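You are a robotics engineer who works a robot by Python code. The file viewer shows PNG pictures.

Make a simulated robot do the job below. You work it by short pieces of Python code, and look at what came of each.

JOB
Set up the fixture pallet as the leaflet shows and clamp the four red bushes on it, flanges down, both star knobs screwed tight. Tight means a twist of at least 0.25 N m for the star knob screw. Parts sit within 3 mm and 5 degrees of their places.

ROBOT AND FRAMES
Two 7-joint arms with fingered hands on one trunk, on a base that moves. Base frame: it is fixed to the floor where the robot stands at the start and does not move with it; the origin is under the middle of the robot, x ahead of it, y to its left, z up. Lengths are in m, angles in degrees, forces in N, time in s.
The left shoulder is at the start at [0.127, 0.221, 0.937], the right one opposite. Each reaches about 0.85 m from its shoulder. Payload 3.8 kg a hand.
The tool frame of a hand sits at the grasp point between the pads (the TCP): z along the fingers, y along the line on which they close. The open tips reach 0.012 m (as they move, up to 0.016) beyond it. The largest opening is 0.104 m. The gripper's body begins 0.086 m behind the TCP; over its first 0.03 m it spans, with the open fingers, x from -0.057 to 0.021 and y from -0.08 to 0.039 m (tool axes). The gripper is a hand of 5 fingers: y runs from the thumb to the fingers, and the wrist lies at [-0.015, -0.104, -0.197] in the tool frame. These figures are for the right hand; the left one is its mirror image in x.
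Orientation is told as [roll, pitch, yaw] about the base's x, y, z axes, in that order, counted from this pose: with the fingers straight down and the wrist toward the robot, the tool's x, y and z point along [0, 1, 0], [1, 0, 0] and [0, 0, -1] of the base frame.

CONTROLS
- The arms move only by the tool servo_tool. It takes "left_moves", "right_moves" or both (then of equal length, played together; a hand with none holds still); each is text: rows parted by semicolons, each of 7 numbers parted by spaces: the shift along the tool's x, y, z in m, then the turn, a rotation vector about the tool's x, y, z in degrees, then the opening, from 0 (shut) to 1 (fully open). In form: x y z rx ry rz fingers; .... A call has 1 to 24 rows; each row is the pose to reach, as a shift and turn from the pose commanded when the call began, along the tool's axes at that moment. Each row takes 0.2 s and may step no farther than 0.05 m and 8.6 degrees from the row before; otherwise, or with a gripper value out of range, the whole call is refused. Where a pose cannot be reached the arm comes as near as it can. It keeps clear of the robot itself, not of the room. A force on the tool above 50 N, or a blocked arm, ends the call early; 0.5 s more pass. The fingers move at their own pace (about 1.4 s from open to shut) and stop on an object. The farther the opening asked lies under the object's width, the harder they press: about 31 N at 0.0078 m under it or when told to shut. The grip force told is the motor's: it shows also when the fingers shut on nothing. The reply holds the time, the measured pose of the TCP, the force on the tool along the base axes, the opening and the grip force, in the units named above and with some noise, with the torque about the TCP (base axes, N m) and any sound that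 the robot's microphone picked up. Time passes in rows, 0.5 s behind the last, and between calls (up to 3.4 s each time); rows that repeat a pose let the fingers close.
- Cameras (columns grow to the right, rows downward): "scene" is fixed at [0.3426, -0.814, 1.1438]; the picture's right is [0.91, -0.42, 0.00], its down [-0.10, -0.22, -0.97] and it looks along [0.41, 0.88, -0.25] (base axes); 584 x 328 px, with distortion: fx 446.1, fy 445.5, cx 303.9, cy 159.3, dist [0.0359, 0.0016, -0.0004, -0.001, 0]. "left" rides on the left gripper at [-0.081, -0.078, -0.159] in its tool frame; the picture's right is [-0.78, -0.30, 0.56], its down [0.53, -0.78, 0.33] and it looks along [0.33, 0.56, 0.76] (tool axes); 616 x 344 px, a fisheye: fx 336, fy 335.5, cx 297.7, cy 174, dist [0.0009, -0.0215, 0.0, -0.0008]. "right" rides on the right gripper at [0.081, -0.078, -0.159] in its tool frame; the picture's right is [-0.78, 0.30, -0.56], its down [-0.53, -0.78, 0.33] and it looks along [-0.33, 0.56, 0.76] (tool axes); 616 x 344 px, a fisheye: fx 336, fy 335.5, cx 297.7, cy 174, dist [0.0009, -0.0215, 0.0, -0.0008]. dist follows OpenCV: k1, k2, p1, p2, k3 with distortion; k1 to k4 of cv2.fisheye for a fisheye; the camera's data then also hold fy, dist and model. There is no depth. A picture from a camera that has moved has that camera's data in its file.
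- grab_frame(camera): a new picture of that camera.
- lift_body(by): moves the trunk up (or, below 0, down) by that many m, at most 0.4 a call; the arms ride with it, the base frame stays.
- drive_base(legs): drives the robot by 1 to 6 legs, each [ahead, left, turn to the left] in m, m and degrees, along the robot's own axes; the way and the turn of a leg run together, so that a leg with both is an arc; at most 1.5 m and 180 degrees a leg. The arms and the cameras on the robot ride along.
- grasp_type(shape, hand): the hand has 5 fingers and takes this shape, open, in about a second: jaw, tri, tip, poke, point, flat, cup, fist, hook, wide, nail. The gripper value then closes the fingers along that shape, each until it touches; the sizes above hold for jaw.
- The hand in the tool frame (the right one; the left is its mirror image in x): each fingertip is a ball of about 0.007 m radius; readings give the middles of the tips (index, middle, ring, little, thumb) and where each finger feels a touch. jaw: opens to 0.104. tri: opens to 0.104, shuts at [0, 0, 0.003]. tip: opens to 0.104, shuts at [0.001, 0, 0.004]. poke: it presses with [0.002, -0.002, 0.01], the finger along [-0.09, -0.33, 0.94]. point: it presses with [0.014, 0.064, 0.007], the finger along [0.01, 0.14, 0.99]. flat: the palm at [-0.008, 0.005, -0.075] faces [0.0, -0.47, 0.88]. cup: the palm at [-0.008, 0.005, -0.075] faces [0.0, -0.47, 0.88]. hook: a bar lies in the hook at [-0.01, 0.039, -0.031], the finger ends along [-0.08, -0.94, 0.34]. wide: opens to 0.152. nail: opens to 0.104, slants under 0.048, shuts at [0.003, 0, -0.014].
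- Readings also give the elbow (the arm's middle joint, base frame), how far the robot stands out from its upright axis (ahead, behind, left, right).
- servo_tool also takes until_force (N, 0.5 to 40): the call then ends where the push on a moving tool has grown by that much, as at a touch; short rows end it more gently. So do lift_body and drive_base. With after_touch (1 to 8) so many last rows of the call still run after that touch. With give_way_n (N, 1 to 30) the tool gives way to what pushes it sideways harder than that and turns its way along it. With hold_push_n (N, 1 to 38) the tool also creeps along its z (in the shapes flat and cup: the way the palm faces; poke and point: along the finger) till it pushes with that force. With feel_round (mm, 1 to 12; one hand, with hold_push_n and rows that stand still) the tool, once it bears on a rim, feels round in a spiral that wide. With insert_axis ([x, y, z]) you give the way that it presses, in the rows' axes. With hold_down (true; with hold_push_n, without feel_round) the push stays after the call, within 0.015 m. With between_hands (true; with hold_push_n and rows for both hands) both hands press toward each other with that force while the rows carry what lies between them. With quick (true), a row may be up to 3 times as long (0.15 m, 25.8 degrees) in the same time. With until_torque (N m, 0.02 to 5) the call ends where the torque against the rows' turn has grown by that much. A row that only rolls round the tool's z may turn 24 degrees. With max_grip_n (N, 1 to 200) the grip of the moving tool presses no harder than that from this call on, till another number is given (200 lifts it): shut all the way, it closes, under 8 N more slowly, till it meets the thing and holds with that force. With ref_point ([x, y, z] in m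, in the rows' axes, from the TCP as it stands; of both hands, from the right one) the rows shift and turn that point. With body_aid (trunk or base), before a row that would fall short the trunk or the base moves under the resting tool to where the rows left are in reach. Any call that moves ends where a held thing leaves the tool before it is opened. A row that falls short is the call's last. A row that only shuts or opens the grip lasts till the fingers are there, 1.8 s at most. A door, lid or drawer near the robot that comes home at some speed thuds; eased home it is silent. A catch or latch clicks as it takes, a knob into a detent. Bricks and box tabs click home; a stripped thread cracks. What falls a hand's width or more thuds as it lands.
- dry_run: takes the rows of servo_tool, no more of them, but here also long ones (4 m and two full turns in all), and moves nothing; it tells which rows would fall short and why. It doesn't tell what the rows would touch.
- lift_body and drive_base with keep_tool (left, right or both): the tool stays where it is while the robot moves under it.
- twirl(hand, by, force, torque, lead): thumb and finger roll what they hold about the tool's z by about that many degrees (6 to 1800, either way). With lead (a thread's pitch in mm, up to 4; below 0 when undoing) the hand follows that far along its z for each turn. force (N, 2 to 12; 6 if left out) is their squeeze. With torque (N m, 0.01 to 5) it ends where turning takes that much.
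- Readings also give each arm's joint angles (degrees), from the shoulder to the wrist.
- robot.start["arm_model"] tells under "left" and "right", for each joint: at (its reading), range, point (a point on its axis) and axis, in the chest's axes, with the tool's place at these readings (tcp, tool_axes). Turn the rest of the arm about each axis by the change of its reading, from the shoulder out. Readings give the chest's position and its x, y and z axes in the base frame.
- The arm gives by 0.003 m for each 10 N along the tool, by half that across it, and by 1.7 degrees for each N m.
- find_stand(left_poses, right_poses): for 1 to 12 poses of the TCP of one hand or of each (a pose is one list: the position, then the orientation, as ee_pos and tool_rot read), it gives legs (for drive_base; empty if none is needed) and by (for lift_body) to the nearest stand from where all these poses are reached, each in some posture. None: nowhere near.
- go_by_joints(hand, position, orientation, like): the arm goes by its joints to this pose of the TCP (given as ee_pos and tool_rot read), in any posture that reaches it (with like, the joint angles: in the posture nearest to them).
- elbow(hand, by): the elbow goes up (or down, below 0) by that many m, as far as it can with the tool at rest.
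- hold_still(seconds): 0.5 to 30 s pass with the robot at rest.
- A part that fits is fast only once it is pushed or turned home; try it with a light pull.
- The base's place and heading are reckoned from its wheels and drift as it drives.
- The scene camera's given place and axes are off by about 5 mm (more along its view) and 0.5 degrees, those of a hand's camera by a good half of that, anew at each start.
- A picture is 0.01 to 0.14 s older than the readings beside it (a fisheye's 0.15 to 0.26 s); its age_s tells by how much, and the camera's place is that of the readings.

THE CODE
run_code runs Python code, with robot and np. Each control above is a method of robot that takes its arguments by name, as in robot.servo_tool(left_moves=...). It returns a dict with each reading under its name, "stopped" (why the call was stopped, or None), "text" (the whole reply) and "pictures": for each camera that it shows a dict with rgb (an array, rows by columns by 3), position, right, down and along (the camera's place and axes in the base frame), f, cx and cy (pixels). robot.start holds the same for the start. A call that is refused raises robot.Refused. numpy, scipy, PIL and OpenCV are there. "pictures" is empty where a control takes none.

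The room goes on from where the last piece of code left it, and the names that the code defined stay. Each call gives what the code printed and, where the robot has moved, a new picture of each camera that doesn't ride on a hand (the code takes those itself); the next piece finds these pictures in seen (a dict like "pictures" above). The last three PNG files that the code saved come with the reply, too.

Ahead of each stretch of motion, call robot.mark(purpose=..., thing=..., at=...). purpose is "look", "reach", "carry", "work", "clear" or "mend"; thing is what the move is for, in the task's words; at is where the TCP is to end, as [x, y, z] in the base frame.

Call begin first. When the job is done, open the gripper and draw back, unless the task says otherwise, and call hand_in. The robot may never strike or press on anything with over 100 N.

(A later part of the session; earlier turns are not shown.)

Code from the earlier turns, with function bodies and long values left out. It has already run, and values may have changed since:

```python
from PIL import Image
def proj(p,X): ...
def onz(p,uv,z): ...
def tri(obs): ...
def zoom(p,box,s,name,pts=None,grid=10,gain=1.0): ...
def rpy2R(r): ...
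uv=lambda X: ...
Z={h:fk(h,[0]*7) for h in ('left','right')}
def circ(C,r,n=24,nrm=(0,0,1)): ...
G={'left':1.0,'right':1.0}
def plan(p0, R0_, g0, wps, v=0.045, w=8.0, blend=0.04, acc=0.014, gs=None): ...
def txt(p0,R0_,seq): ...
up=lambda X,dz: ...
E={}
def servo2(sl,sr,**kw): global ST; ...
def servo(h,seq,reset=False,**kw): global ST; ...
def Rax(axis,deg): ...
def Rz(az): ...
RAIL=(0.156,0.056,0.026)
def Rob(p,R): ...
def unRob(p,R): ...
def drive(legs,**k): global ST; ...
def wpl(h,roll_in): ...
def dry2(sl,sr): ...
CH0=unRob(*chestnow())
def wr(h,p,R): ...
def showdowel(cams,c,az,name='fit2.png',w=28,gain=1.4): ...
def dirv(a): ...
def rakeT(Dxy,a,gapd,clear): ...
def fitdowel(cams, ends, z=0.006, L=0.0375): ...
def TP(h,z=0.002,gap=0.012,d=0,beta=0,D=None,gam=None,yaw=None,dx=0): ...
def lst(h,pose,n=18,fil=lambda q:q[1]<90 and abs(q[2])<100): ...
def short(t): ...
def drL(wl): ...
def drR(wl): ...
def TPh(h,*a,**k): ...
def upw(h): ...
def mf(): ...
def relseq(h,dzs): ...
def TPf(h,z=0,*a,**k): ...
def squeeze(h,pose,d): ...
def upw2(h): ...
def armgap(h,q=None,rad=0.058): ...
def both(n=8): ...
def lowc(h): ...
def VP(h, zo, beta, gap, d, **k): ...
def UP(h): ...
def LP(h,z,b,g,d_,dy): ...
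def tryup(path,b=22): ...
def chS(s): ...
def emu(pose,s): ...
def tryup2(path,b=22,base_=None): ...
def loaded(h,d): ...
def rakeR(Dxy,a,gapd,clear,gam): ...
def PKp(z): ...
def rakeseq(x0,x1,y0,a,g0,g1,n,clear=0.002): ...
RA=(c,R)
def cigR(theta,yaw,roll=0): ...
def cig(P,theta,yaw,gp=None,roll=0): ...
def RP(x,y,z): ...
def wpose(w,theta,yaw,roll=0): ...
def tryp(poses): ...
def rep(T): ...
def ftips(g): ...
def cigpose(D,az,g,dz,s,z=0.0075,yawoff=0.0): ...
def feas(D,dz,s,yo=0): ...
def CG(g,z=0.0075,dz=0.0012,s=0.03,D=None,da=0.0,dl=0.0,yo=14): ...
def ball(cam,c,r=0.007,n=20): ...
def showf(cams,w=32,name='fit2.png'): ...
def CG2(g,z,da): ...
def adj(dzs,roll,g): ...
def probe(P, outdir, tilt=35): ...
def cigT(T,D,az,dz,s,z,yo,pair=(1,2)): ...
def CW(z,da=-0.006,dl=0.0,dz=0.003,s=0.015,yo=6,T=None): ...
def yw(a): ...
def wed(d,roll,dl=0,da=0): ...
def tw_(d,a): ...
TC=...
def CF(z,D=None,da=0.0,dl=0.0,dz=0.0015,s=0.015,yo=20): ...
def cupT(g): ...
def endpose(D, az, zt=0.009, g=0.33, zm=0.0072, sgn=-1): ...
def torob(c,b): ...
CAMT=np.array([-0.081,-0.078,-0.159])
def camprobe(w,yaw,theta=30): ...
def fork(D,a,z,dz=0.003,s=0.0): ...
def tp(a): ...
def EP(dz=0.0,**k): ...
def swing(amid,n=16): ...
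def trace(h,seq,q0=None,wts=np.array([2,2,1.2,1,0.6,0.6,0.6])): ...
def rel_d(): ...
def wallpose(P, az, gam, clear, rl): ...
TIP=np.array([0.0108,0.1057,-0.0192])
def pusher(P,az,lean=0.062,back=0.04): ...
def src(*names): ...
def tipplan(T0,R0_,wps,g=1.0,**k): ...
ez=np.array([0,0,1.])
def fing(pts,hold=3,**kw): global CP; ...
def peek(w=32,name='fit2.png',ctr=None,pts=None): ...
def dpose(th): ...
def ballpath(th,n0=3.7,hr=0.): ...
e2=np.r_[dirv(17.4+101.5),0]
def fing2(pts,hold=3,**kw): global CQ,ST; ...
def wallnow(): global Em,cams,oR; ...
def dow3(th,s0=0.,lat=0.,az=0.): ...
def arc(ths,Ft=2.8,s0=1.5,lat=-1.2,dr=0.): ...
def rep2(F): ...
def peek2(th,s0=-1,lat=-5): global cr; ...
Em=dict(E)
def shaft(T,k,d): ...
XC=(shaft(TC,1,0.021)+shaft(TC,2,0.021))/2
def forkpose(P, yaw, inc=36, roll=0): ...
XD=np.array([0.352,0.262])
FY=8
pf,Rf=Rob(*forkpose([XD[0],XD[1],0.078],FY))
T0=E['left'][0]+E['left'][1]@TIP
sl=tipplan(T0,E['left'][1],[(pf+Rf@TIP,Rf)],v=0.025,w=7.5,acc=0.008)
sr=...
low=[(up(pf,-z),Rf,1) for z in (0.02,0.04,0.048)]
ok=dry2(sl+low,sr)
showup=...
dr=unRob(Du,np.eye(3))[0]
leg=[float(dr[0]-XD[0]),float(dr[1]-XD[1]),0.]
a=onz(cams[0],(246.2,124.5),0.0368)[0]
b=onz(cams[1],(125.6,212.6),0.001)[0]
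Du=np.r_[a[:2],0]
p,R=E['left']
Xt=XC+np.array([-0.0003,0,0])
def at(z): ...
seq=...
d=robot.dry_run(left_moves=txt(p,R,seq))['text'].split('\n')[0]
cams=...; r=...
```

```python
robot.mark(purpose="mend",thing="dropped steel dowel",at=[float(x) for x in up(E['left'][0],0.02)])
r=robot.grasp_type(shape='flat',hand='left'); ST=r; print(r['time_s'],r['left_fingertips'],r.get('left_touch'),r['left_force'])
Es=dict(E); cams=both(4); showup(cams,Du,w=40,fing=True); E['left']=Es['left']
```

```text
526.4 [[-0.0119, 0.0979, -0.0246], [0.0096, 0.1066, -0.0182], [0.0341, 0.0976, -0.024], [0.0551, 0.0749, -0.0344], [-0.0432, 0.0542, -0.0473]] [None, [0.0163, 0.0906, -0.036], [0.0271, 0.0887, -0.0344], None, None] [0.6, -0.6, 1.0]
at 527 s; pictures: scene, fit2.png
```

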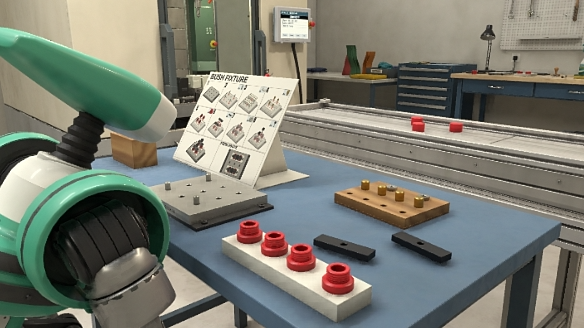

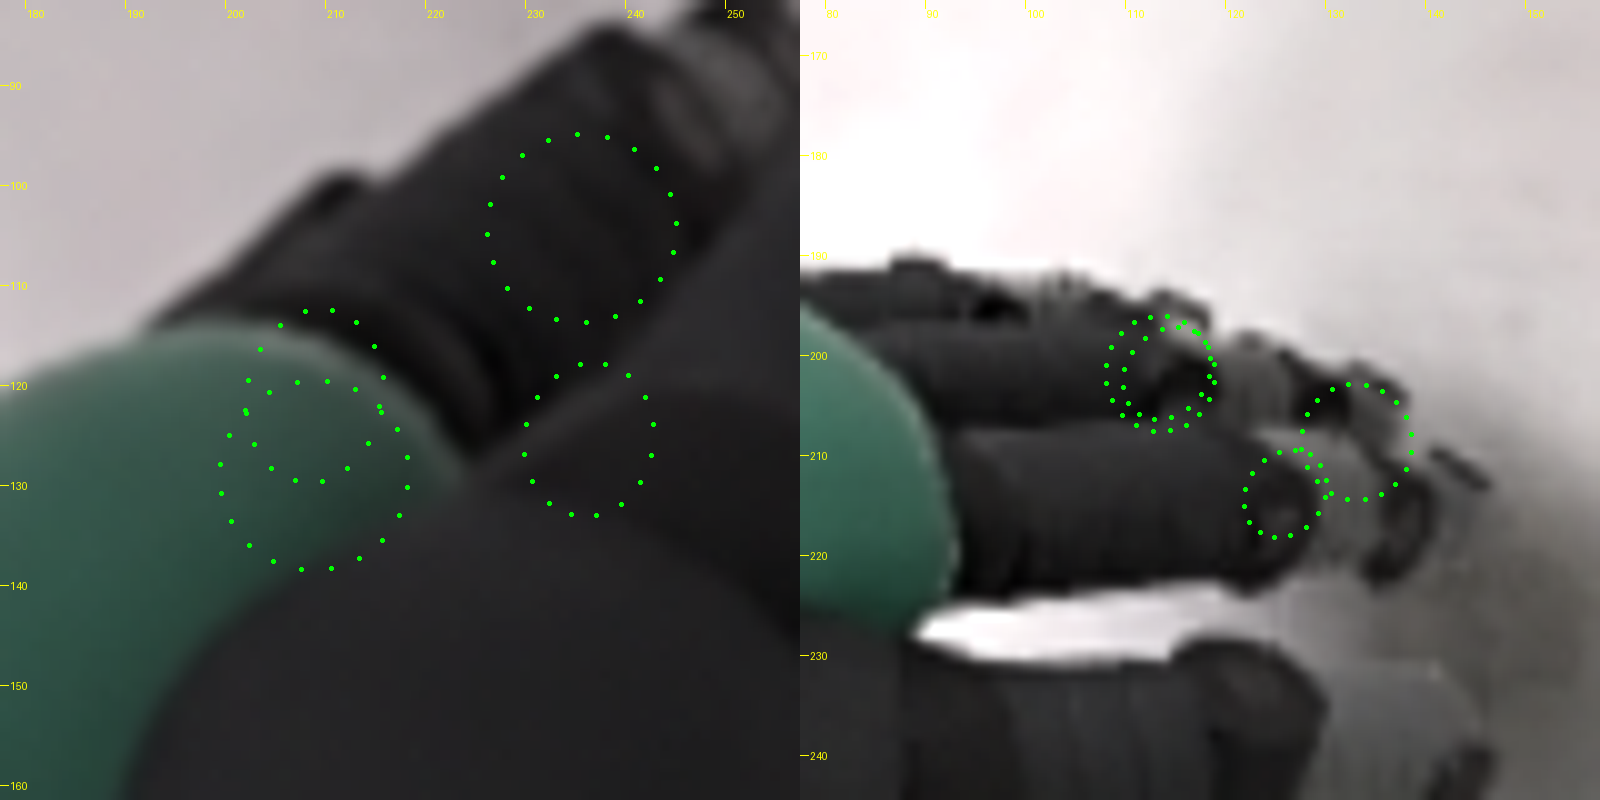

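```python
p,R=E['left']; fx=np.r_[dirv(17.7+FY),0]; fy=np.cross(ez,fx); MF=np.c_[fx,fy,ez]
def touchrep():
    p,R=E['left']
    for k,t in enumerate(ST.get('left_touch') or []):
        if t is not None: print('touch',k,np.array(t)*1000,(MF.T@(p+R@np.array(t)-Du)*1000).round(1))
    for k in (1,2): print('tip',k,np.array(ST['left_fingertips'][k])*1000,(MF.T@(p+R@np.array(ST['left_fingertips'][k])-Du)*1000).round(1))
touchrep(); print(wr('left',*unRob(p,R)))
```

```text
touch 1 [ 16.3  90.6 -36. ] [ 1.  -7.2 37.1]
touch 2 [ 27.1  88.7 -34.4] [-1.4  3.6 36.5]
tip 1 [  9.6 106.6 -18.2] [  7.6 -14.   14.2]
tip 2 [ 34.1  97.6 -24. ] [ 2.2 10.6 23.2]
(array([0.2479, 0.2374, 0.2669]), np.float64(0.6096131246501445))
at 527 s; pictures: none, as the robot has not moved
```

```python
def lmove(ds,hold=3,**kw):
    p,R=E['left']; seq=[(p+MF@np.array(d)/1000,R,1.0) for d in list(ds)+[ds[-1]]*hold]
    d=robot.dry_run(left_moves=txt(p,R,seq))['text'].split('\n')[0]; assert 'every row' in d,d
    robot.mark(purpose="mend",thing="dropped steel dowel",at=[float(x) for x in seq[-1][0]])
    r=servo('left',seq,**kw); print('F',(MF.T@mf()[0]).round(2)); touchrep()
lmove([(-0.2,0.3,-1),(-0.5,0.7,-2.3),(-0.8,1.0,-3.7),(-1,1.2,-5)])
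```

```text
t 528.4 left [0.3082 0.3047 0.0389] [-0.2, 25.7, 25.2] F [0.3, -0.3, 0.6] T [-0.01, -0.04, 0.04] gap 0.0 grip 0.0 q [28.6, 10.9, -40.0, 26.6, -7.6, -10.5, 56.3] stopped: None
    left_mean force: [0.06, -0.18, 0.03]
    left_touch: [-, [0.0168, 0.1027, -0.0201], [0.0273, 0.0999, -0.0253], -, -]
    left joints allow a turn about the tool's z of: [0.0, -10.0]
    meas-aim mm [-1.1  1.5 -0. ] deg [-0.03  0.06  0.02] meas-chain [-1.   1.  -0.2]
F [-0.02 -0.19  0.03]
touch 1 [ 16.8 102.7 -20.1] [ 3.9 -5.1 12.5]
touch 2 [ 27.3  99.9 -25.3] [ 3.7  5.4 18.4]
tip 1 [ 11.4 103.9 -17.8] [  3.9 -10.5   9.9]
tip 2 [ 31.9  97.5 -25.2] [ 1.5 10.1 19.3]
at 529 s; pictures: scene
```

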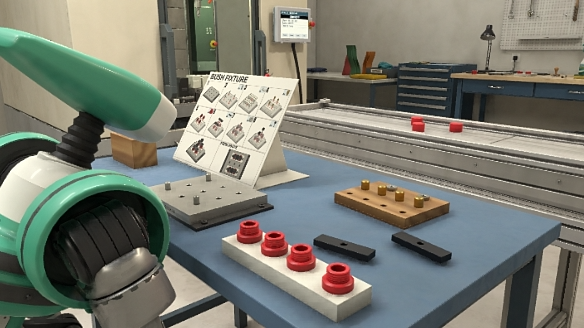

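```python
Es=dict(E); cams=both(10); showup(cams,Du,w=45,fing=False,z0=0.0); E['left']=Es['left']
zoom(cams[1],(90,170,180,250),12,'both.png',gain=1.6)
r=robot.hold_still(seconds=0.5); ST=r; touchrep(); print(r['time_s'],r['left_force'])
```

```text
tip 1 [ 10.6 106.4 -19.4] [  6.9 -11.3  10.3]
tip 2 [ 33.4  98.3 -24.3] [ 1.9 11.6 18.2]
529.4 [-0.6, -0.3, 0.0]
at 529 s; pictures: scene, fit2.png, both.png
```

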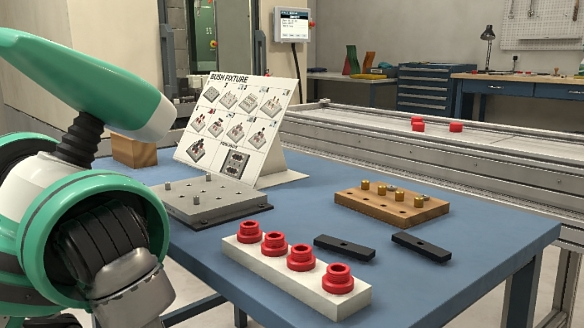

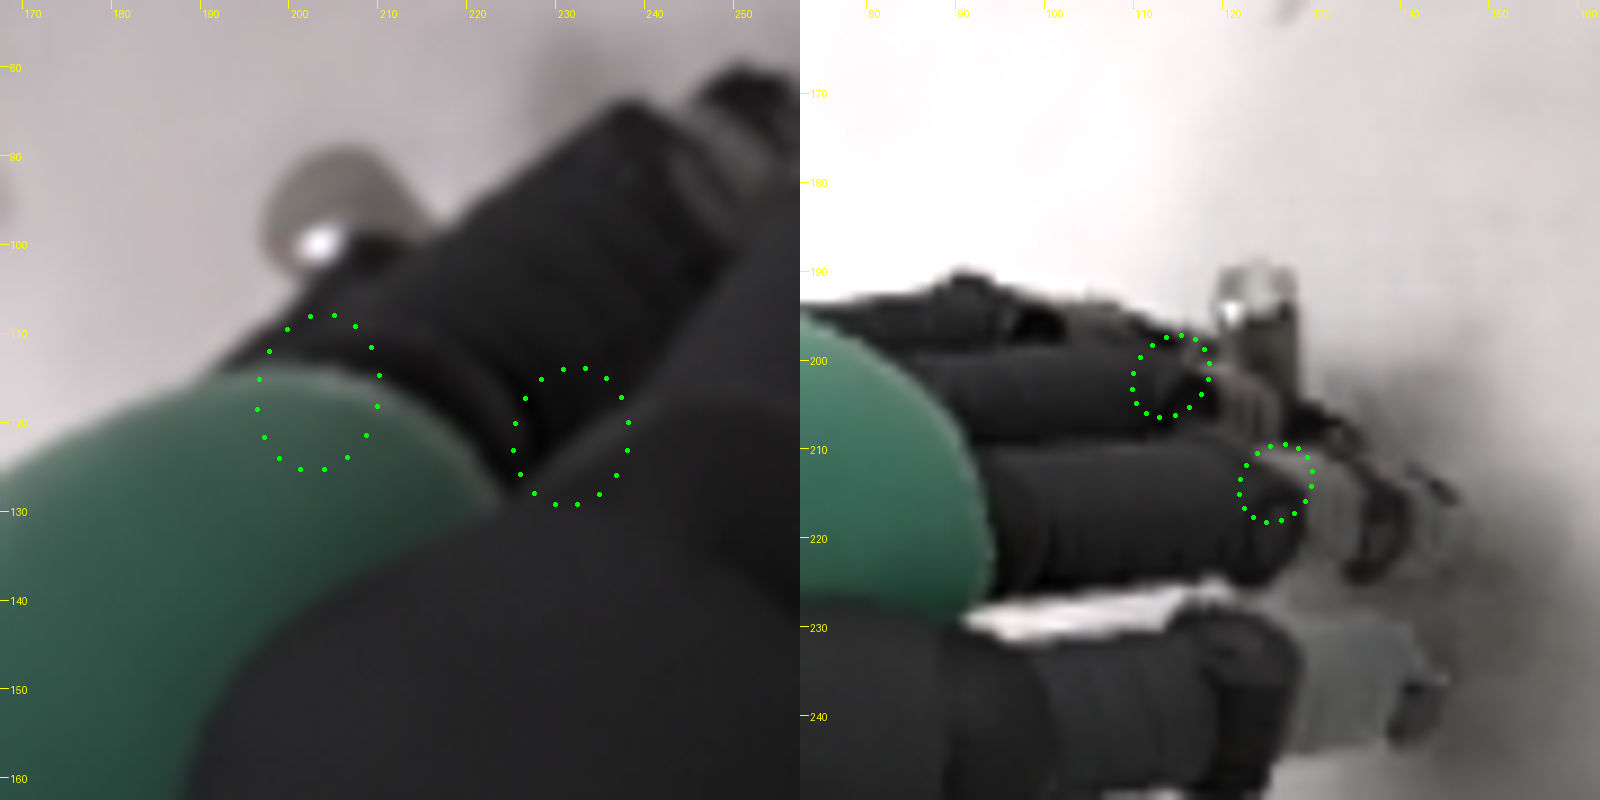

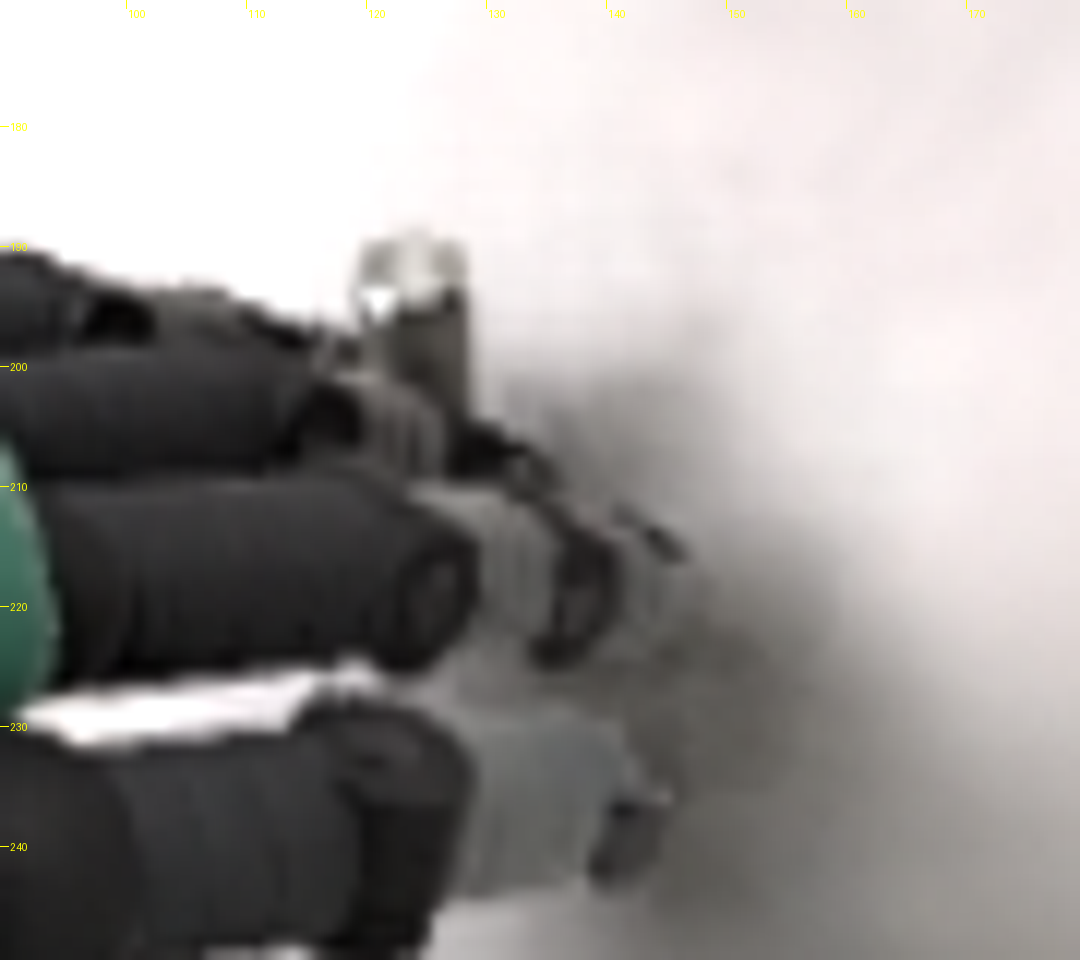

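```python
Es=dict(E); cams=both(10); E['left']=Es['left']
a=zoom(cams[0],(180,75,250,135),12,'fit2.png',gain=1.5); b=zoom(cams[1],(100,175,160,235),12,'fit2.png',gain=1.3)
cv_=Image.new('RGB',(a.width+b.width,720)); cv_.paste(a,(0,0)); cv_.paste(b,(a.width,0)); cv_.save('fit2.png')
t_=tri([(cams[0],(205,96.5)),(cams[1],(123.7,192.5))]); print(t_)
t0=t_[0] if isinstance(t_,tuple) else t_
print((MF.T@(t0-Du)*1000).round(1))
```

```text
(array([0.4033, 0.368 , 0.0317]), [[-2.9, 0.2], [1.0, 1.4]])
[15.4 -3.9 31.7]
at 529 s; pictures: fit2.png
```

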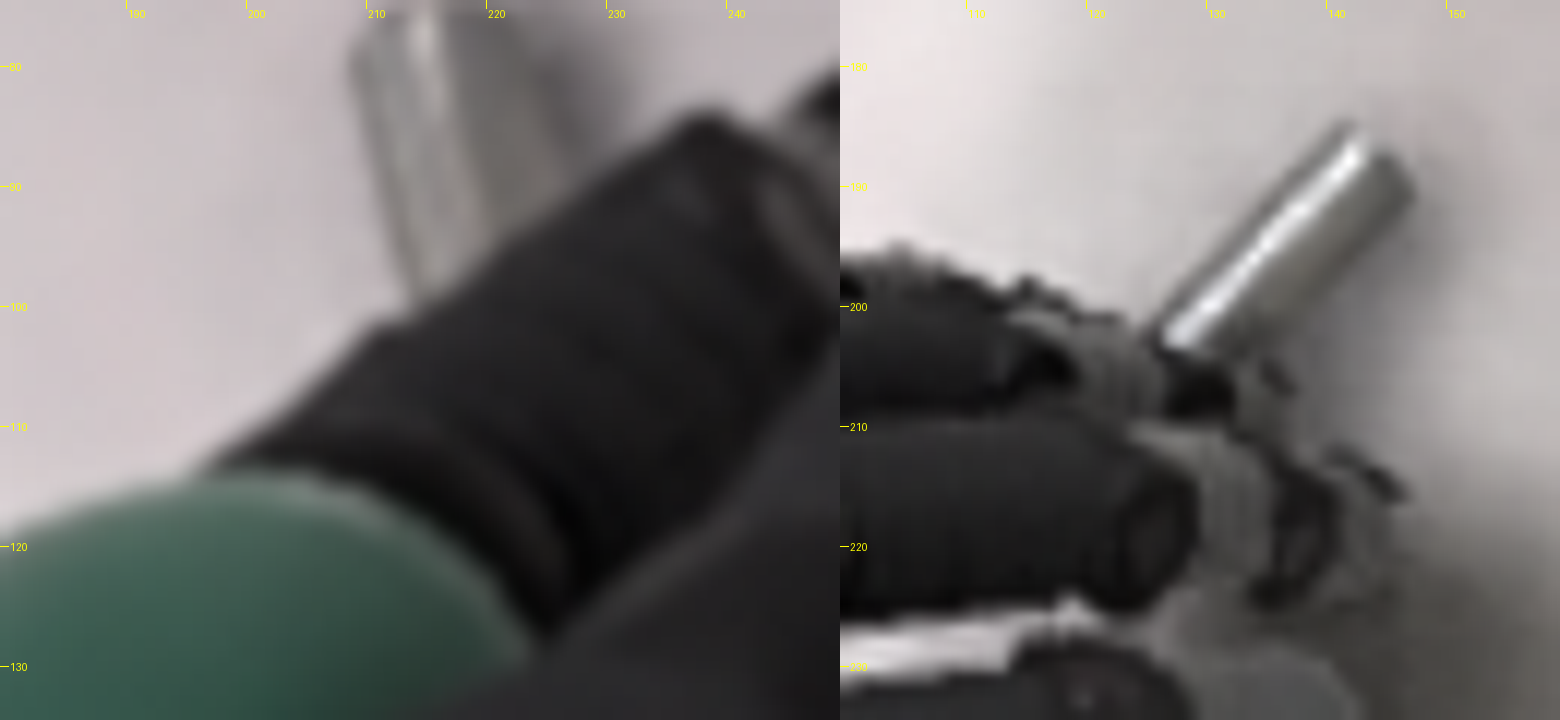

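```python
SH=CH0[0]+CH0[1]@Z['left'][3-1][1] if False else None
tcp0,T0_,pt_,ax_=Z['left']; sh=CH0[0]+CH0[1]@pt_[1]; print('shoulder',sh)
def pinchpose(X,z,yaw,tilt,roll=0):
    R=Rz(yaw)@Rax([1,0,0],roll)@rpy2R([0,tilt,0]); return np.array([X[0],X[1],z]),R
def lowest(wx,wy,yaw,tilt,roll,reach=0.619):
    R=Rz(yaw)@Rax([1,0,0],roll)@rpy2R([0,tilt,0]); w0,_=wr('left',np.zeros(3),R)
    wz=sh[2]-np.sqrt(reach**2-(wx-sh[0])**2-(wy-sh[1])**2); return np.array([wx,wy,wz])-w0,R
p0,R0c=E['left']
def test(p,R):
    seq=[(up(p0,0.05),R0c,1)]+[Rob(up(p,z),R)+(0.4,) for z in (0.05,0.02,0.005,0.0)]
    return robot.dry_run(left_moves=txt(p0,R0c,seq))['text'].split('\n')[0]
for yaw in (25,45,65):
  for (wx,wy) in ((0.20,0.26),(0.205,0.27),(0.21,0.275),(0.19,0.29),(0.17,0.305),(0.22,0.285)):
    p,R=lowest(wx,wy,yaw,24,-3); d=test(p,R)
    print(yaw,(wx,wy),'tcp',p.round(4),'sum %.3f'%(p[0]+p[1]),d[:150])
```

```text
shoulder [0.1556 0.2203 0.8693]
25 (0.2, 0.26) tcp [0.2251 0.2423 0.0315] sum 0.467 left hand would fall short: row 3, 4, 5 (row 3: the arm would meet the robot's body; short by 0.004 m and 0.0 degrees; no clear posture reaches the la
25 (0.205, 0.27) tcp [0.2301 0.2523 0.0326] sum 0.482 every row is in reach
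25 (0.21, 0.275) tcp [0.2351 0.2573 0.0335] sum 0.492 every row is in reach
25 (0.19, 0.29) tcp [0.2151 0.2723 0.0335] sum 0.487 every row is in reach
25 (0.17, 0.305) tcp [0.1951 0.2873 0.0346] sum 0.482 every row is in reach
25 (0.22, 0.285) tcp [0.2451 0.2673 0.0354] sum 0.512 every row is in reach
45 (0.2, 0.26) tcp [0.2296 0.252  0.0315] sum 0.482 left hand would fall short: row 4, 5 (row 4: the arm would meet the robot's body; short by 0.017 m and 0.0 degrees; no clear posture reaches the last 
45 (0.205, 0.27) tcp [0.2346 0.262  0.0326] sum 0.497 every row is in reach
45 (0.21, 0.275) tcp [0.2396 0.267  0.0335] sum 0.507 every row is in reach
45 (0.19, 0.29) tcp [0.2196 0.282  0.0335] sum 0.502 every row is in reach
45 (0.17, 0.305) tcp [0.1996 0.297  0.0346] sum 0.497 every row is in reach
45 (0.22, 0.285) tcp [0.2496 0.277  0.0354] sum 0.527 every row is in reach
65 (0.2, 0.26) tcp [0.2306 0.2626 0.0315] sum 0.493 left hand would fall short: row 4, 5 (row 4: the arm would meet the robot's body; short by 0.015 m and 0.0 degrees; no clear posture reaches the last 
65 (0.205, 0.27) tcp [0.2356 0.2726 0.0326] sum 0.508 every row is in reach
65 (0.21, 0.275) tcp [0.2406 0.2776 0.0335] sum 0.518 every row is in reach
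65 (0.19, 0.29) tcp [0.2206 0.2926 0.0335] sum 0.513 every row is in reach
65 (0.17, 0.305) tcp [0.2006 0.3076 0.0346] sum 0.508 every row is in reach
65 (0.22, 0.285) tcp [0.2506 0.2876 0.0354] sum 0.538 every row is in reach
at 529 s; pictures: scene
```

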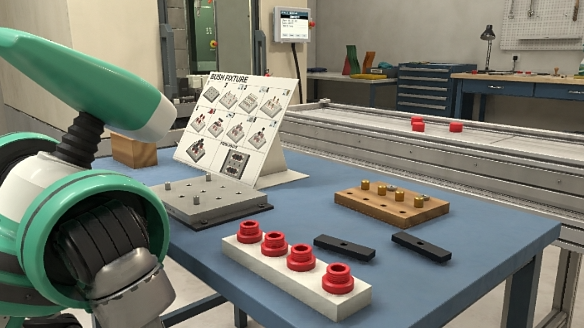

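```python
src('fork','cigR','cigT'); print('CF',CF)
Es=dict(E); cams=both(10); E['left']=Es['left']
a=onz(cams[1],(144.4,187.2),0.006)[0]; b=onz(cams[1],(129.5,203.5),0.006)[0]
print(unRob(a,np.eye(3))[0],unRob(b,np.eye(3))[0],np.degrees(np.arctan2(*(a-b)[1::-1]))-17.7)
ax=(a-b)/np.linalg.norm(a-b); Dn=a-ax*0.01875; azw=np.degrees(np.arctan2(ax[1],ax[0]))
showdowel(cams,Dn,azw,w=32); print(uv(Dn),unRob(Dn,np.eye(3))[0]); touchrep(); print((MF.T@(Dn-Du)*1000).round(1))
```

```text
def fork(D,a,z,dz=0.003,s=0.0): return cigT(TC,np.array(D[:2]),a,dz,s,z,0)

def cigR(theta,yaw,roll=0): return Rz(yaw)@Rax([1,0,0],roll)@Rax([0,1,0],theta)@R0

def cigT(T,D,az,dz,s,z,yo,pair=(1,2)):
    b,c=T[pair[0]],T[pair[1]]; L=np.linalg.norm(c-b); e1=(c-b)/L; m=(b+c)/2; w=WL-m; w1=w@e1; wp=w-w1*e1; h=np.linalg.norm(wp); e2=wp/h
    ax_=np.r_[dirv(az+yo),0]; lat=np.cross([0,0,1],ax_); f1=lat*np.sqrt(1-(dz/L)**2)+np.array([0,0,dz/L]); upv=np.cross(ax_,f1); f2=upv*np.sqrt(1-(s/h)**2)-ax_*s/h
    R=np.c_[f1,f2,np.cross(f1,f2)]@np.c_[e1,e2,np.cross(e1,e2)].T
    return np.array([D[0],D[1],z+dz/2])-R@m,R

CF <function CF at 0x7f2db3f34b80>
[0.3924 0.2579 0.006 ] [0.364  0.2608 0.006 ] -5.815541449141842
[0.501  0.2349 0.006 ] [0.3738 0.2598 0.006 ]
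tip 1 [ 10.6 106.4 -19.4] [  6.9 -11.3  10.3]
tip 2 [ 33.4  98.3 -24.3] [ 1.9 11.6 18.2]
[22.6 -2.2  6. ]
at 529 s; pictures: fit2.png
```

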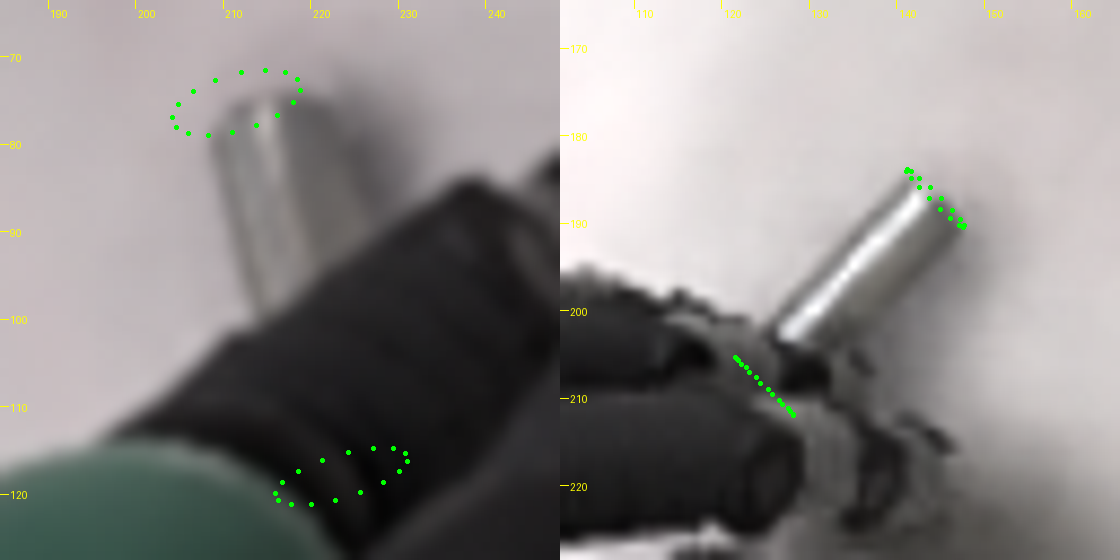

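```python
a2=onz(cams[0],(215.2,77.5),0.006)[0]; b2=onz(cams[0],(219.8,94),0.006)[0]
print(unRob(a2,np.eye(3))[0],np.degrees(np.arctan2(*(a2-b2)[1::-1]))-17.7)
Aq=unRob(*RA); print('A',Aq[0].round(3))
Dq=unRob(Dn,np.eye(3))[0][:2]+np.array([-0.001,-0.0015])
TCn=TC.copy(); TCn[1]=[0.0097,0.110,-0.024]; TCn[2]=[0.0385,0.0998,-0.0264]
def forkp(D,a,z,s,dz=0.003): return cigT(TCn,np.array(D[:2]),a,dz,s,z,0)
def Adist(P):
    c,R=Aq; d=np.abs((P-c)@R)-np.array(RAIL)/2; return np.linalg.norm(np.maximum(d,0),axis=-1)
print(RAIL)
for psi in (-7,10,30,50,70,90,110,130):
    best=[]
    for s in (-0.06,-0.04,-0.02,0,0.02,0.04,0.06,0.08,0.1):
        p,R=forkp(Dq,psi,0.0095,s); w,d=wr('left',p,R); T=p+TC@R.T
        best.append((d,s,w,Adist(T[4])-0.008,p+R@CAMT,T[:,2]))
    d,s,w,ad,cam,tz=min(best,key=lambda x:x[0]); print(psi,'s',s,'reach %.3f'%d,w.round(3),'thumb-A %.3f'%ad,'cam',cam.round(3),(tz*1000).round(0),[round(b[0],3) for b in best])
```

```text
[0.3887 0.2556 0.006 ] -5.937237407745274
A [0.476 0.322 0.077]
(0.156, 0.056, 0.026)
-7 s 0.06 reach 0.628 [0.319 0.315 0.271] thumb-A 0.169 cam [0.283 0.219 0.241] [25.  9. 13. 32. 69.] [np.float64(0.667), np.float64(0.655), np.float64(0.646), np.float64(0.638), np.float64(0.632), np.float64(0.629), np.float64(0.628), np.float64(0.628), np.float64(0.632)]
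10 s 0.06 reach 0.622 [0.305 0.297 0.271] thumb-A 0.164 cam [0.299 0.194 0.241] [25.  9. 13. 32. 69.] [np.float64(0.663), np.float64(0.651), np.float64(0.641), np.float64(0.633), np.float64(0.627), np.float64(0.623), np.float64(0.622), np.float64(0.622), np.float64(0.625)]
30 s 0.06 reach 0.617 [0.296 0.271 0.271] thumb-A 0.153 cam [0.325 0.173 0.241] [25.  9. 13. 32. 69.] [np.float64(0.656), np.float64(0.644), np.float64(0.635), np.float64(0.627), np.float64(0.622), np.float64(0.618), np.float64(0.617), np.float64(0.618), np.float64(0.621)]
50 s 0.06 reach 0.615 [0.296 0.244 0.271] thumb-A 0.137 cam [0.357 0.162 0.241] [25.  9. 13. 32. 69.] [np.float64(0.647), np.float64(0.637), np.float64(0.629), np.float64(0.622), np.float64(0.618), np.float64(0.615), np.float64(0.615), np.float64(0.617), np.float64(0.622)]
70 s 0.04 reach 0.615 [0.313 0.238 0.275] thumb-A 0.112 cam [0.398 0.18  0.247] [25.  9. 13. 33. 73.] [np.float64(0.638), np.float64(0.629), np.float64(0.623), np.float64(0.618), np.float64(0.616), np.float64(0.615), np.float64(0.617), np.float64(0.621), np.float64(0.627)]
90 s 0.02 reach 0.616 [0.324 0.238 0.277] thumb-A 0.083 cam [0.424 0.212 0.251] [26.  9. 13. 33. 77.] [np.float64(0.629), np.float64(0.623), np.float64(0.618), np.float64(0.616), np.float64(0.616), np.float64(0.618), np.float64(0.622), np.float64(0.628), np.float64(0.637)]
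110 s -0.02 reach 0.616 [0.32  0.26  0.277] thumb-A 0.047 cam [0.424 0.268 0.255] [27.  9. 12. 33. 84.] [np.float64(0.622), np.float64(0.618), np.float64(0.616), np.float64(0.616), np.float64(0.618), np.float64(0.623), np.float64(0.629), np.float64(0.638), np.float64(0.649)]
130 s -0.04 reach 0.615 [0.31  0.257 0.275] thumb-A 0.023 cam [0.406 0.299 0.255] [28.  9. 12. 32. 87.] [np.float64(0.617), np.float64(0.615), np.float64(0.616), np.float64(0.618), np.float64(0.623), np.float64(0.629), np.float64(0.638), np.float64(0.649), np.float64(0.662)]
at 529 s; pictures: none, as the robot has not moved
```

```python
Dn=RP(Dq[0],Dq[1],0.006); azw=17.7-6
p,R=E['left']
seq=[(up(p,z)-fx*b,R,1.0) for z,b in ((0.003,0.001),(0.009,0.002),(0.016,0.002),(0.021,0.002))]
robot.mark(purpose="mend",thing="dropped steel dowel",at=[float(x) for x in seq[-1][0]])
r=servo('left',seq)
r=robot.grasp_type(shape='cup',hand='left'); ST=r
r=drive([[0.026,0.,0.]]); print(r['left_fingertips'])
Dq=unRob(Dn,np.eye(3))[0][:2]; Aq=unRob(*RA); print(Dq)
cams=both(8); showdowel(cams,Dn,azw,w=32)
def sfor(psi): return float(np.interp(psi,[-10,50,90,130],[0.07,0.055,0.025,-0.02]))
seqf=[]
for psi in (0,10,30,50,70,90,110,130):
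    p,R=forkp(Dq,psi,0.0095,sfor(psi)); w,d=wr('left',p,R); T=p+TC@R.T; print(psi,round(d,3),w.round(3),'thumb-A %.3f'%(Adist(T[4])-0.008)); seqf.append(Rob(p,R)+(1.0,))
for q,m in trace('left',seqf): print(q.round(0),round(m,1),armgap('left',q))
print(armgap('right'))
```

```text
t 530.6 left [0.3071 0.3035 0.0607] [-0.1, 25.7, 25.2] F [-0.6, 0.1, -0.5] T [-0.01, 0.06, 0.0] gap 0.0 grip 0.0 q [21.7, 17.9, -40.7, 44.8, -4.1, -19.2, 55.3] stopped: None
    left joints allow a turn about the tool's z of: [10.0, -10.0]
    meas-aim mm [-0.1  0.8  0.8] deg [ 0.06  0.08 -0.03] meas-chain [-0.3  0.7  0.7]
t 532.7 [0.1581, 0.0165, 17.5] [ 0.1559 -0.031   0.    ] None F [0.3, -0.1, 0.4] [-0.1, 0.8, -2.7] out [0.438, 0.367, 0.366, 0.363]
[[-0.0193, 0.0992, -0.0275], [0.0095, 0.1105, -0.0236], [0.0379, 0.1, -0.0288], [0.0637, 0.0747, -0.0365], [-0.0537, 0.0403, -0.0348]]
[0.3455 0.2626]
0 0.62 [0.278 0.312 0.269] thumb-A 0.169
10 0.616 [0.273 0.3   0.27 ] thumb-A 0.165
30 0.612 [0.269 0.275 0.271] thumb-A 0.153
50 0.609 [0.272 0.252 0.272] thumb-A 0.136
70 0.609 [0.286 0.242 0.275] thumb-A 0.112
90 0.609 [0.297 0.238 0.277] thumb-A 0.085
110 0.609 [0.301 0.244 0.278] thumb-A 0.053
130 0.609 [0.295 0.247 0.277] thumb-A 0.025
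[ 39.  14. -58.  13. -80.  19. 126.] 11.1 0.039
[ 36.  18. -61.  23. -92.  16. 152.] 19.8 0.045
[  26.    7.   -8.   29. -140.   23.  170.] 2.1 0.061
[ 26.   7. -15.  31.  35. -20.  21.] 29.3 0.061
[ 27.   6. -13.  32.  32. -21.  42.] 28.7 0.06
[ 28.   5. -11.  31.  33. -19.  60.] 27.7 0.059
[ 28.   4.  -9.  31.  40. -17.  71.] 27.4 0.059
[ 28.   4.  -6.  32.  48. -12.  81.] 26.9 0.06
0.021
at 533 s; pictures: scene, fit2.png
```

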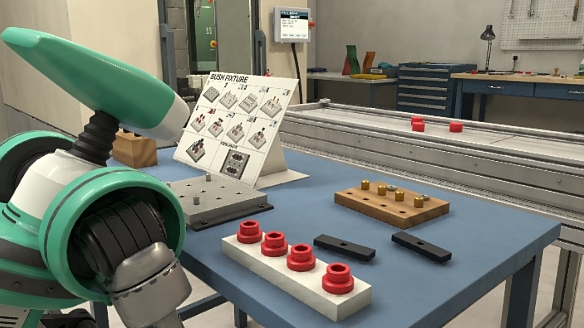

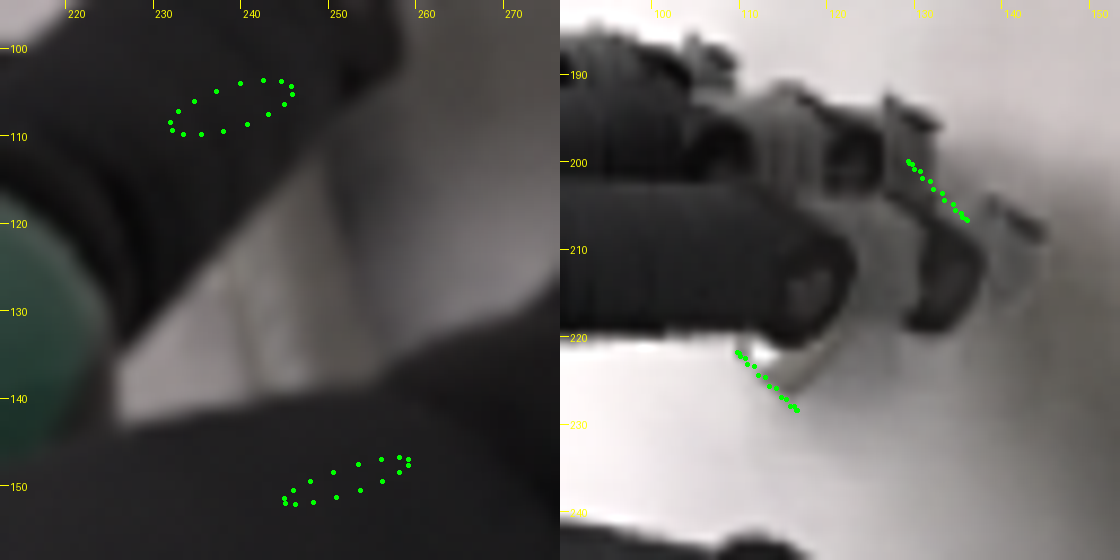

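```python
p,R=E['left']; MID=(TCn[1]+TCn[2])/2
def midplan(wps,**k):
    p,R=E['left']; s=plan(p+R@MID,R,1.0,[(q+Rq@MID,Rq,1.0) for q,Rq in wps],**k); return [(t-Rq@MID,Rq,g) for t,Rq,g in s]
def FK(psi,z=0.0095,dz=0.003,D=None,s=None): return Rob(*forkp(Dq if D is None else D,psi,z,sfor(psi) if s is None else s,dz))
s1=midplan([FK(25,0.024,0.005,s=0.075),FK(27,0.0095,0.004,s=0.072)],v=0.012,w=5,acc=0.004,blend=0.006)
s2=[FK(psi,dz=0.004 if psi<40 else 0.003)+(1.0,) for psi in (31,36,42,49,56,63,70,77,84,91,98,105,112,119,125,129,130)]
print(len(s1),len(s2))
for (q,m),s in zip(trace('left',s1+s2),s1+s2):
    w,d=wr('left',*unRob(*s[:2])); print(q.round(0),round(m,1),round(d,3),w.round(3))
print(robot.dry_run(left_moves=txt(p,R,s1+s2[::2]))['text'].split('\n')[0])
```

```text
6 17
[ 22.  18. -41.  45.   0. -19.  52.] 41.1 0.593 [0.246 0.244 0.284]
[ 23.  19. -42.  44.   9. -20.  46.] 41.8 0.593 [0.252 0.249 0.285]
[ 25.  19. -43.  43.  23. -20.  36.] 41.4 0.595 [0.26  0.257 0.285]
[ 27.  18. -44.  39.  33. -19.  28.] 36.8 0.601 [0.263 0.263 0.279]
[ 29.  17. -45.  33.  41. -16.  21.] 31.3 0.608 [0.263 0.265 0.273]
[ 30.  15. -45.  30.  47. -15.  15.] 28.0 0.611 [0.263 0.267 0.27 ]
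[ 30.  16. -44.  31.  49. -18.  18.] 29.2 0.61 [0.273 0.267 0.273]
[ 30.  15. -44.  32.  46. -18.  25.] 29.6 0.609 [0.274 0.261 0.273]
[ 30.  15. -44.  31.  51. -16.  26.] 28.8 0.61 [0.27  0.261 0.271]
[ 30.  14. -43.  31.  46. -16.  37.] 29.3 0.61 [0.272 0.253 0.272]
[ 30.  14. -42.  32.  44. -16.  45.] 29.6 0.609 [0.276 0.248 0.273]
[ 30.  13. -41.  32.  43. -16.  53.] 29.7 0.609 [0.281 0.245 0.274]
[ 31.  13. -40.  32.  42. -16.  59.] 29.6 0.609 [0.286 0.242 0.275]
[ 31.  12. -39.  31.  42. -16.  66.] 29.5 0.609 [0.29  0.24  0.275]
[ 31.  12. -38.  31.  42. -16.  72.] 29.2 0.609 [0.294 0.238 0.276]
[ 31.  11. -37.  31.  42. -15.  78.] 29.0 0.609 [0.297 0.238 0.277]
[ 31.  11. -36.  31.  44. -14.  83.] 29.0 0.61 [0.299 0.24  0.277]
[ 31.  11. -35.  31.  46. -13.  87.] 29.0 0.609 [0.3   0.242 0.278]
[ 31.  11. -34.  31.  47. -12.  92.] 29.1 0.609 [0.3   0.244 0.278]
[ 31.  11. -33.  31.  48. -10.  98.] 29.3 0.609 [0.299 0.246 0.278]
[ 30.  11. -32.  31.  47.  -8. 104.] 29.4 0.609 [0.297 0.246 0.277]
[ 30.  11. -31.  32.  45.  -7. 108.] 29.5 0.609 [0.296 0.247 0.277]
[ 30.  11. -31.  32.  44.  -7. 110.] 29.5 0.609 [0.295 0.247 0.277]
every row is in reach
at 533 s; pictures: scene
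```

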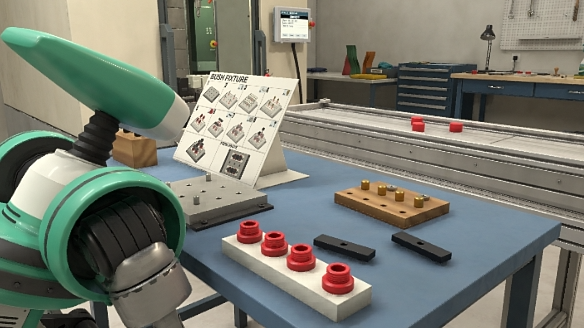

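```python
s1=midplan([FK(23,0.024,0.005,s=0.075)],v=0.012,w=6,acc=0.005)+[FK(psi,z,dz,s=0.072)+(1.0,) for psi,z,dz in ((24,0.019,0.0045),(24,0.014,0.004),(25,0.011,0.004),(26,0.0098,0.004))]
s1+= [s1[-1]]*3
robot.mark(purpose="mend",thing="dropped steel dowel",at=[float(x) for x in s1[-1][0]])
r=servo('left',s1); print(mf()[0],r['left_fingertips'])
Es=dict(E); cams=both(6); showf(cams,w=36); E['left']=Es['left']
```

```text
t 534.8 left [0.3302 0.3047 0.0508] [-8.5, 33.3, 25.1] F [-0.1, 0.9, -0.4] T [0.0, 0.04, -0.01] gap 0.0598 grip 0.1 q [33.5, 18.5, -61.7, 30.4, 52.7, -12.2, 24.6] stopped: None
    left_mean force: [0.21, 0.23, -0.06]
    left joints allow a turn about the tool's z of: [0.0, 0.0]
    meas-aim mm [-0.1  1.1 -0.6] deg [-0.02  0.1  -0.05] meas-chain [-0.1  1.1 -0.6]
[ 0.21  0.23 -0.06] [[-0.0193, 0.0992, -0.0275], [0.0095, 0.1105, -0.0236], [0.0379, 0.1, -0.0288], [0.0637, 0.0747, -0.0365], [-0.0537, 0.0403, -0.0348]]
finger 0 along 9.1 lat -41.4 z 22.5
finger 1 along 7.5 lat -13.1 z 9.5
finger 2 along -7.2 lat 13.1 z 16.0
finger 3 along -31.9 lat 34.6 z 33.0
at 535 s; pictures: scene, fit2.png
```

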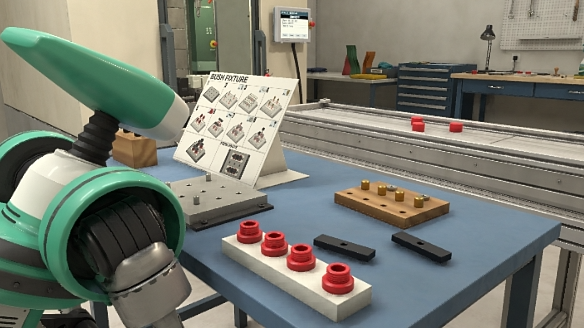

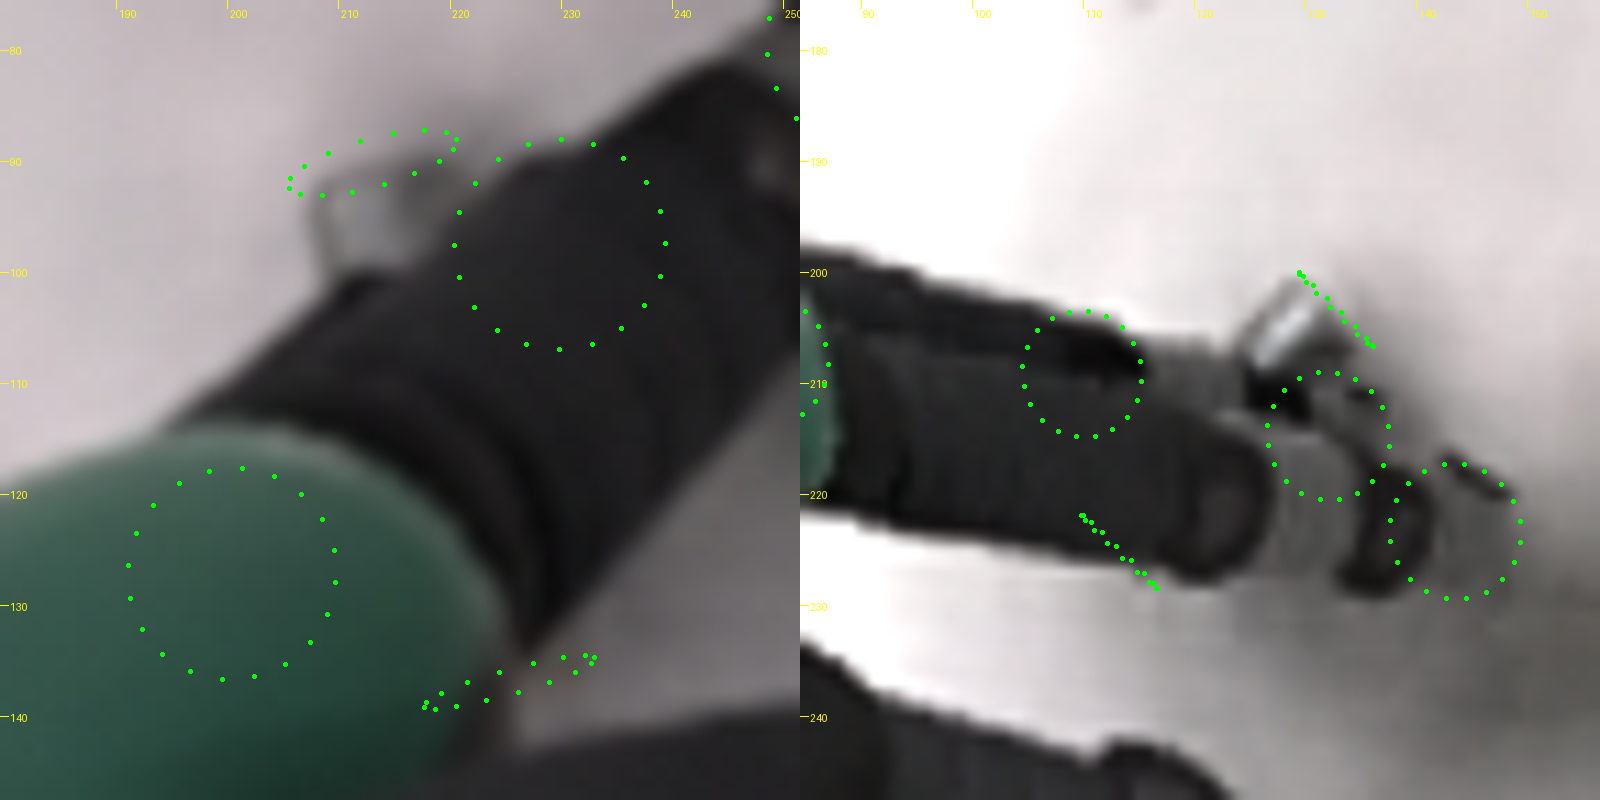

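```python
TCn[1]=[0.0095,0.1105,-0.0236]; TCn[2]=[0.0381,0.1002,-0.0285]; MID=(TCn[1]+TCn[2])/2
Dq=Dq+np.array([-0.001,-0.0005])
def sfor(psi): return float(np.interp(psi,[20,50,90,130],[0.075,0.06,0.025,-0.015]))
s2=[FK(psi,z=0.0095,dz=dz)+(1.0,) for psi,dz in [(27,0.005),(30,0.0035),(35,0.003)]+[(x,0.003) for x in (41,48,55,62,69,76,83,90,97,104,111,118,124,128,130)]]
for (q,m),s in zip(trace('left',s2),s2):
    p,R=unRob(*s[:2]); w,d=wr('left',p,R); print(q.round(0),round(m,1),round(d,3),w.round(3),armgap('left',q),'thumb-A %.3f'%(Adist(p+R@TC[4])-0.008))
print(robot.dry_run(left_moves=txt(*E['left'],s2))['text'].split('\n')[0])
```

```text
[ 33.  18. -62.  29.  65. -11.  16.] 27.3 0.611 [0.259 0.273 0.269] 0.051 thumb-A 0.157
[ 33.  17. -57.  26.  90. -10. -10.] 24.0 0.614 [0.253 0.28  0.266] 0.052 thumb-A 0.154
[ 32.  16. -56.  26.  93.  -9.  -9.] 23.9 0.614 [0.252 0.276 0.265] 0.053 thumb-A 0.150
[ 32.  16. -56.  28.  83.  -8.   7.] 25.5 0.613 [0.253 0.269 0.266] 0.053 thumb-A 0.145
[ 32.  16. -55.  29.  70.  -8.  26.] 26.8 0.612 [0.256 0.26  0.267] 0.054 thumb-A 0.138
[ 31.  16. -53.  30.  60.  -8.  41.] 27.8 0.611 [0.26  0.254 0.268] 0.055 thumb-A 0.130
[ 31.  15. -51.  31.  55.  -9.  52.] 28.5 0.61 [0.264 0.249 0.27 ] 0.055 thumb-A 0.121
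[ 31.  14. -49.  31.  51.  -9.  61.] 28.9 0.61 [0.269 0.245 0.271] 0.056 thumb-A 0.112
[ 31.  14. -47.  31.  47.  -9.  70.] 29.2 0.609 [0.273 0.242 0.272] 0.056 thumb-A 0.103
[ 31.  13. -45.  31.  45.  -9.  78.] 29.3 0.609 [0.277 0.239 0.272] 0.056 thumb-A 0.093
[ 31.  13. -43.  31.  42.  -9.  86.] 29.3 0.609 [0.28  0.237 0.273] 0.056 thumb-A 0.083
[ 31.  12. -41.  31.  40.  -8.  93.] 29.3 0.609 [0.283 0.236 0.274] 0.056 thumb-A 0.072
[ 30.  11. -38.  31.  37.  -8. 100.] 29.2 0.609 [0.285 0.236 0.274] 0.057 thumb-A 0.062
[ 30.  11. -35.  31.  33.  -7. 108.] 29.2 0.609 [0.286 0.235 0.274] 0.057 thumb-A 0.051
[ 29.   9. -30.  31.  29.  -6. 115.] 29.1 0.609 [0.287 0.235 0.274] 0.058 thumb-A 0.041
[ 28.   8. -25.  31.  24.  -5. 121.] 29.0 0.609 [0.286 0.234 0.274] 0.059 thumb-A 0.033
[ 28.   7. -21.  31.  20.  -5. 124.] 29.0 0.61 [0.286 0.233 0.274] 0.059 thumb-A 0.029
[ 28.   6. -19.  31.  18.  -4. 126.] 28.9 0.61 [0.286 0.233 0.274] 0.059 thumb-A 0.027
every row is in reach
at 535 s; pictures: scene
```

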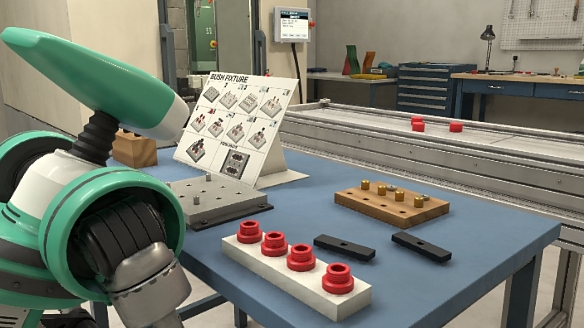

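```python
robot.mark(purpose="mend",thing="dropped steel dowel",at=[float(x) for x in s2[-1][0]])
s2b=s2+[s2[-1]]*2
r=servo('left',s2b,until_force=10); print(mf()[0],r['left_fingertips'],armgap('left'))
azw=17.5+97
Es=dict(E); cams=both(6); showf(cams,w=40); E['left']=Es['left']
```

```text
t 542.8 left [0.4766 0.3246 0.0816] [-25.0, 50.1, 123.8] F [-0.1, 0.4, 0.1] T [-0.02, 0.01, -0.02] gap 0.0598 grip 0.0 q [26.8, 2.4, -4.9, 31.2, 37.5, -6.4, 92.6] stopped: None
    left_mean force: [-0.04, -0.14, 0.08]
    left joints allow a turn about the tool's z of: [10.0, -40.0]
    meas-aim mm [-1.1  1.6 -1.7] deg [0.06 0.08 0.31] meas-chain [-1.1  1.9 -1.9]
[-0.04 -0.14  0.08] [[-0.0193, 0.0992, -0.0275], [0.0087, 0.1096, -0.0236], [0.0379, 0.1, -0.0288], [0.0637, 0.0747, -0.0365], [-0.0537, 0.0403, -0.0348]] 0.061
finger 0 along 16.9 lat -33.7 z 27.5
finger 1 along 8.1 lat -11.1 z 9.7
finger 2 along -8.4 lat 15.2 z 12.2
finger 3 along -31.8 lat 38.4 z 29.1
at 543 s; pictures: scene, fit2.png
```

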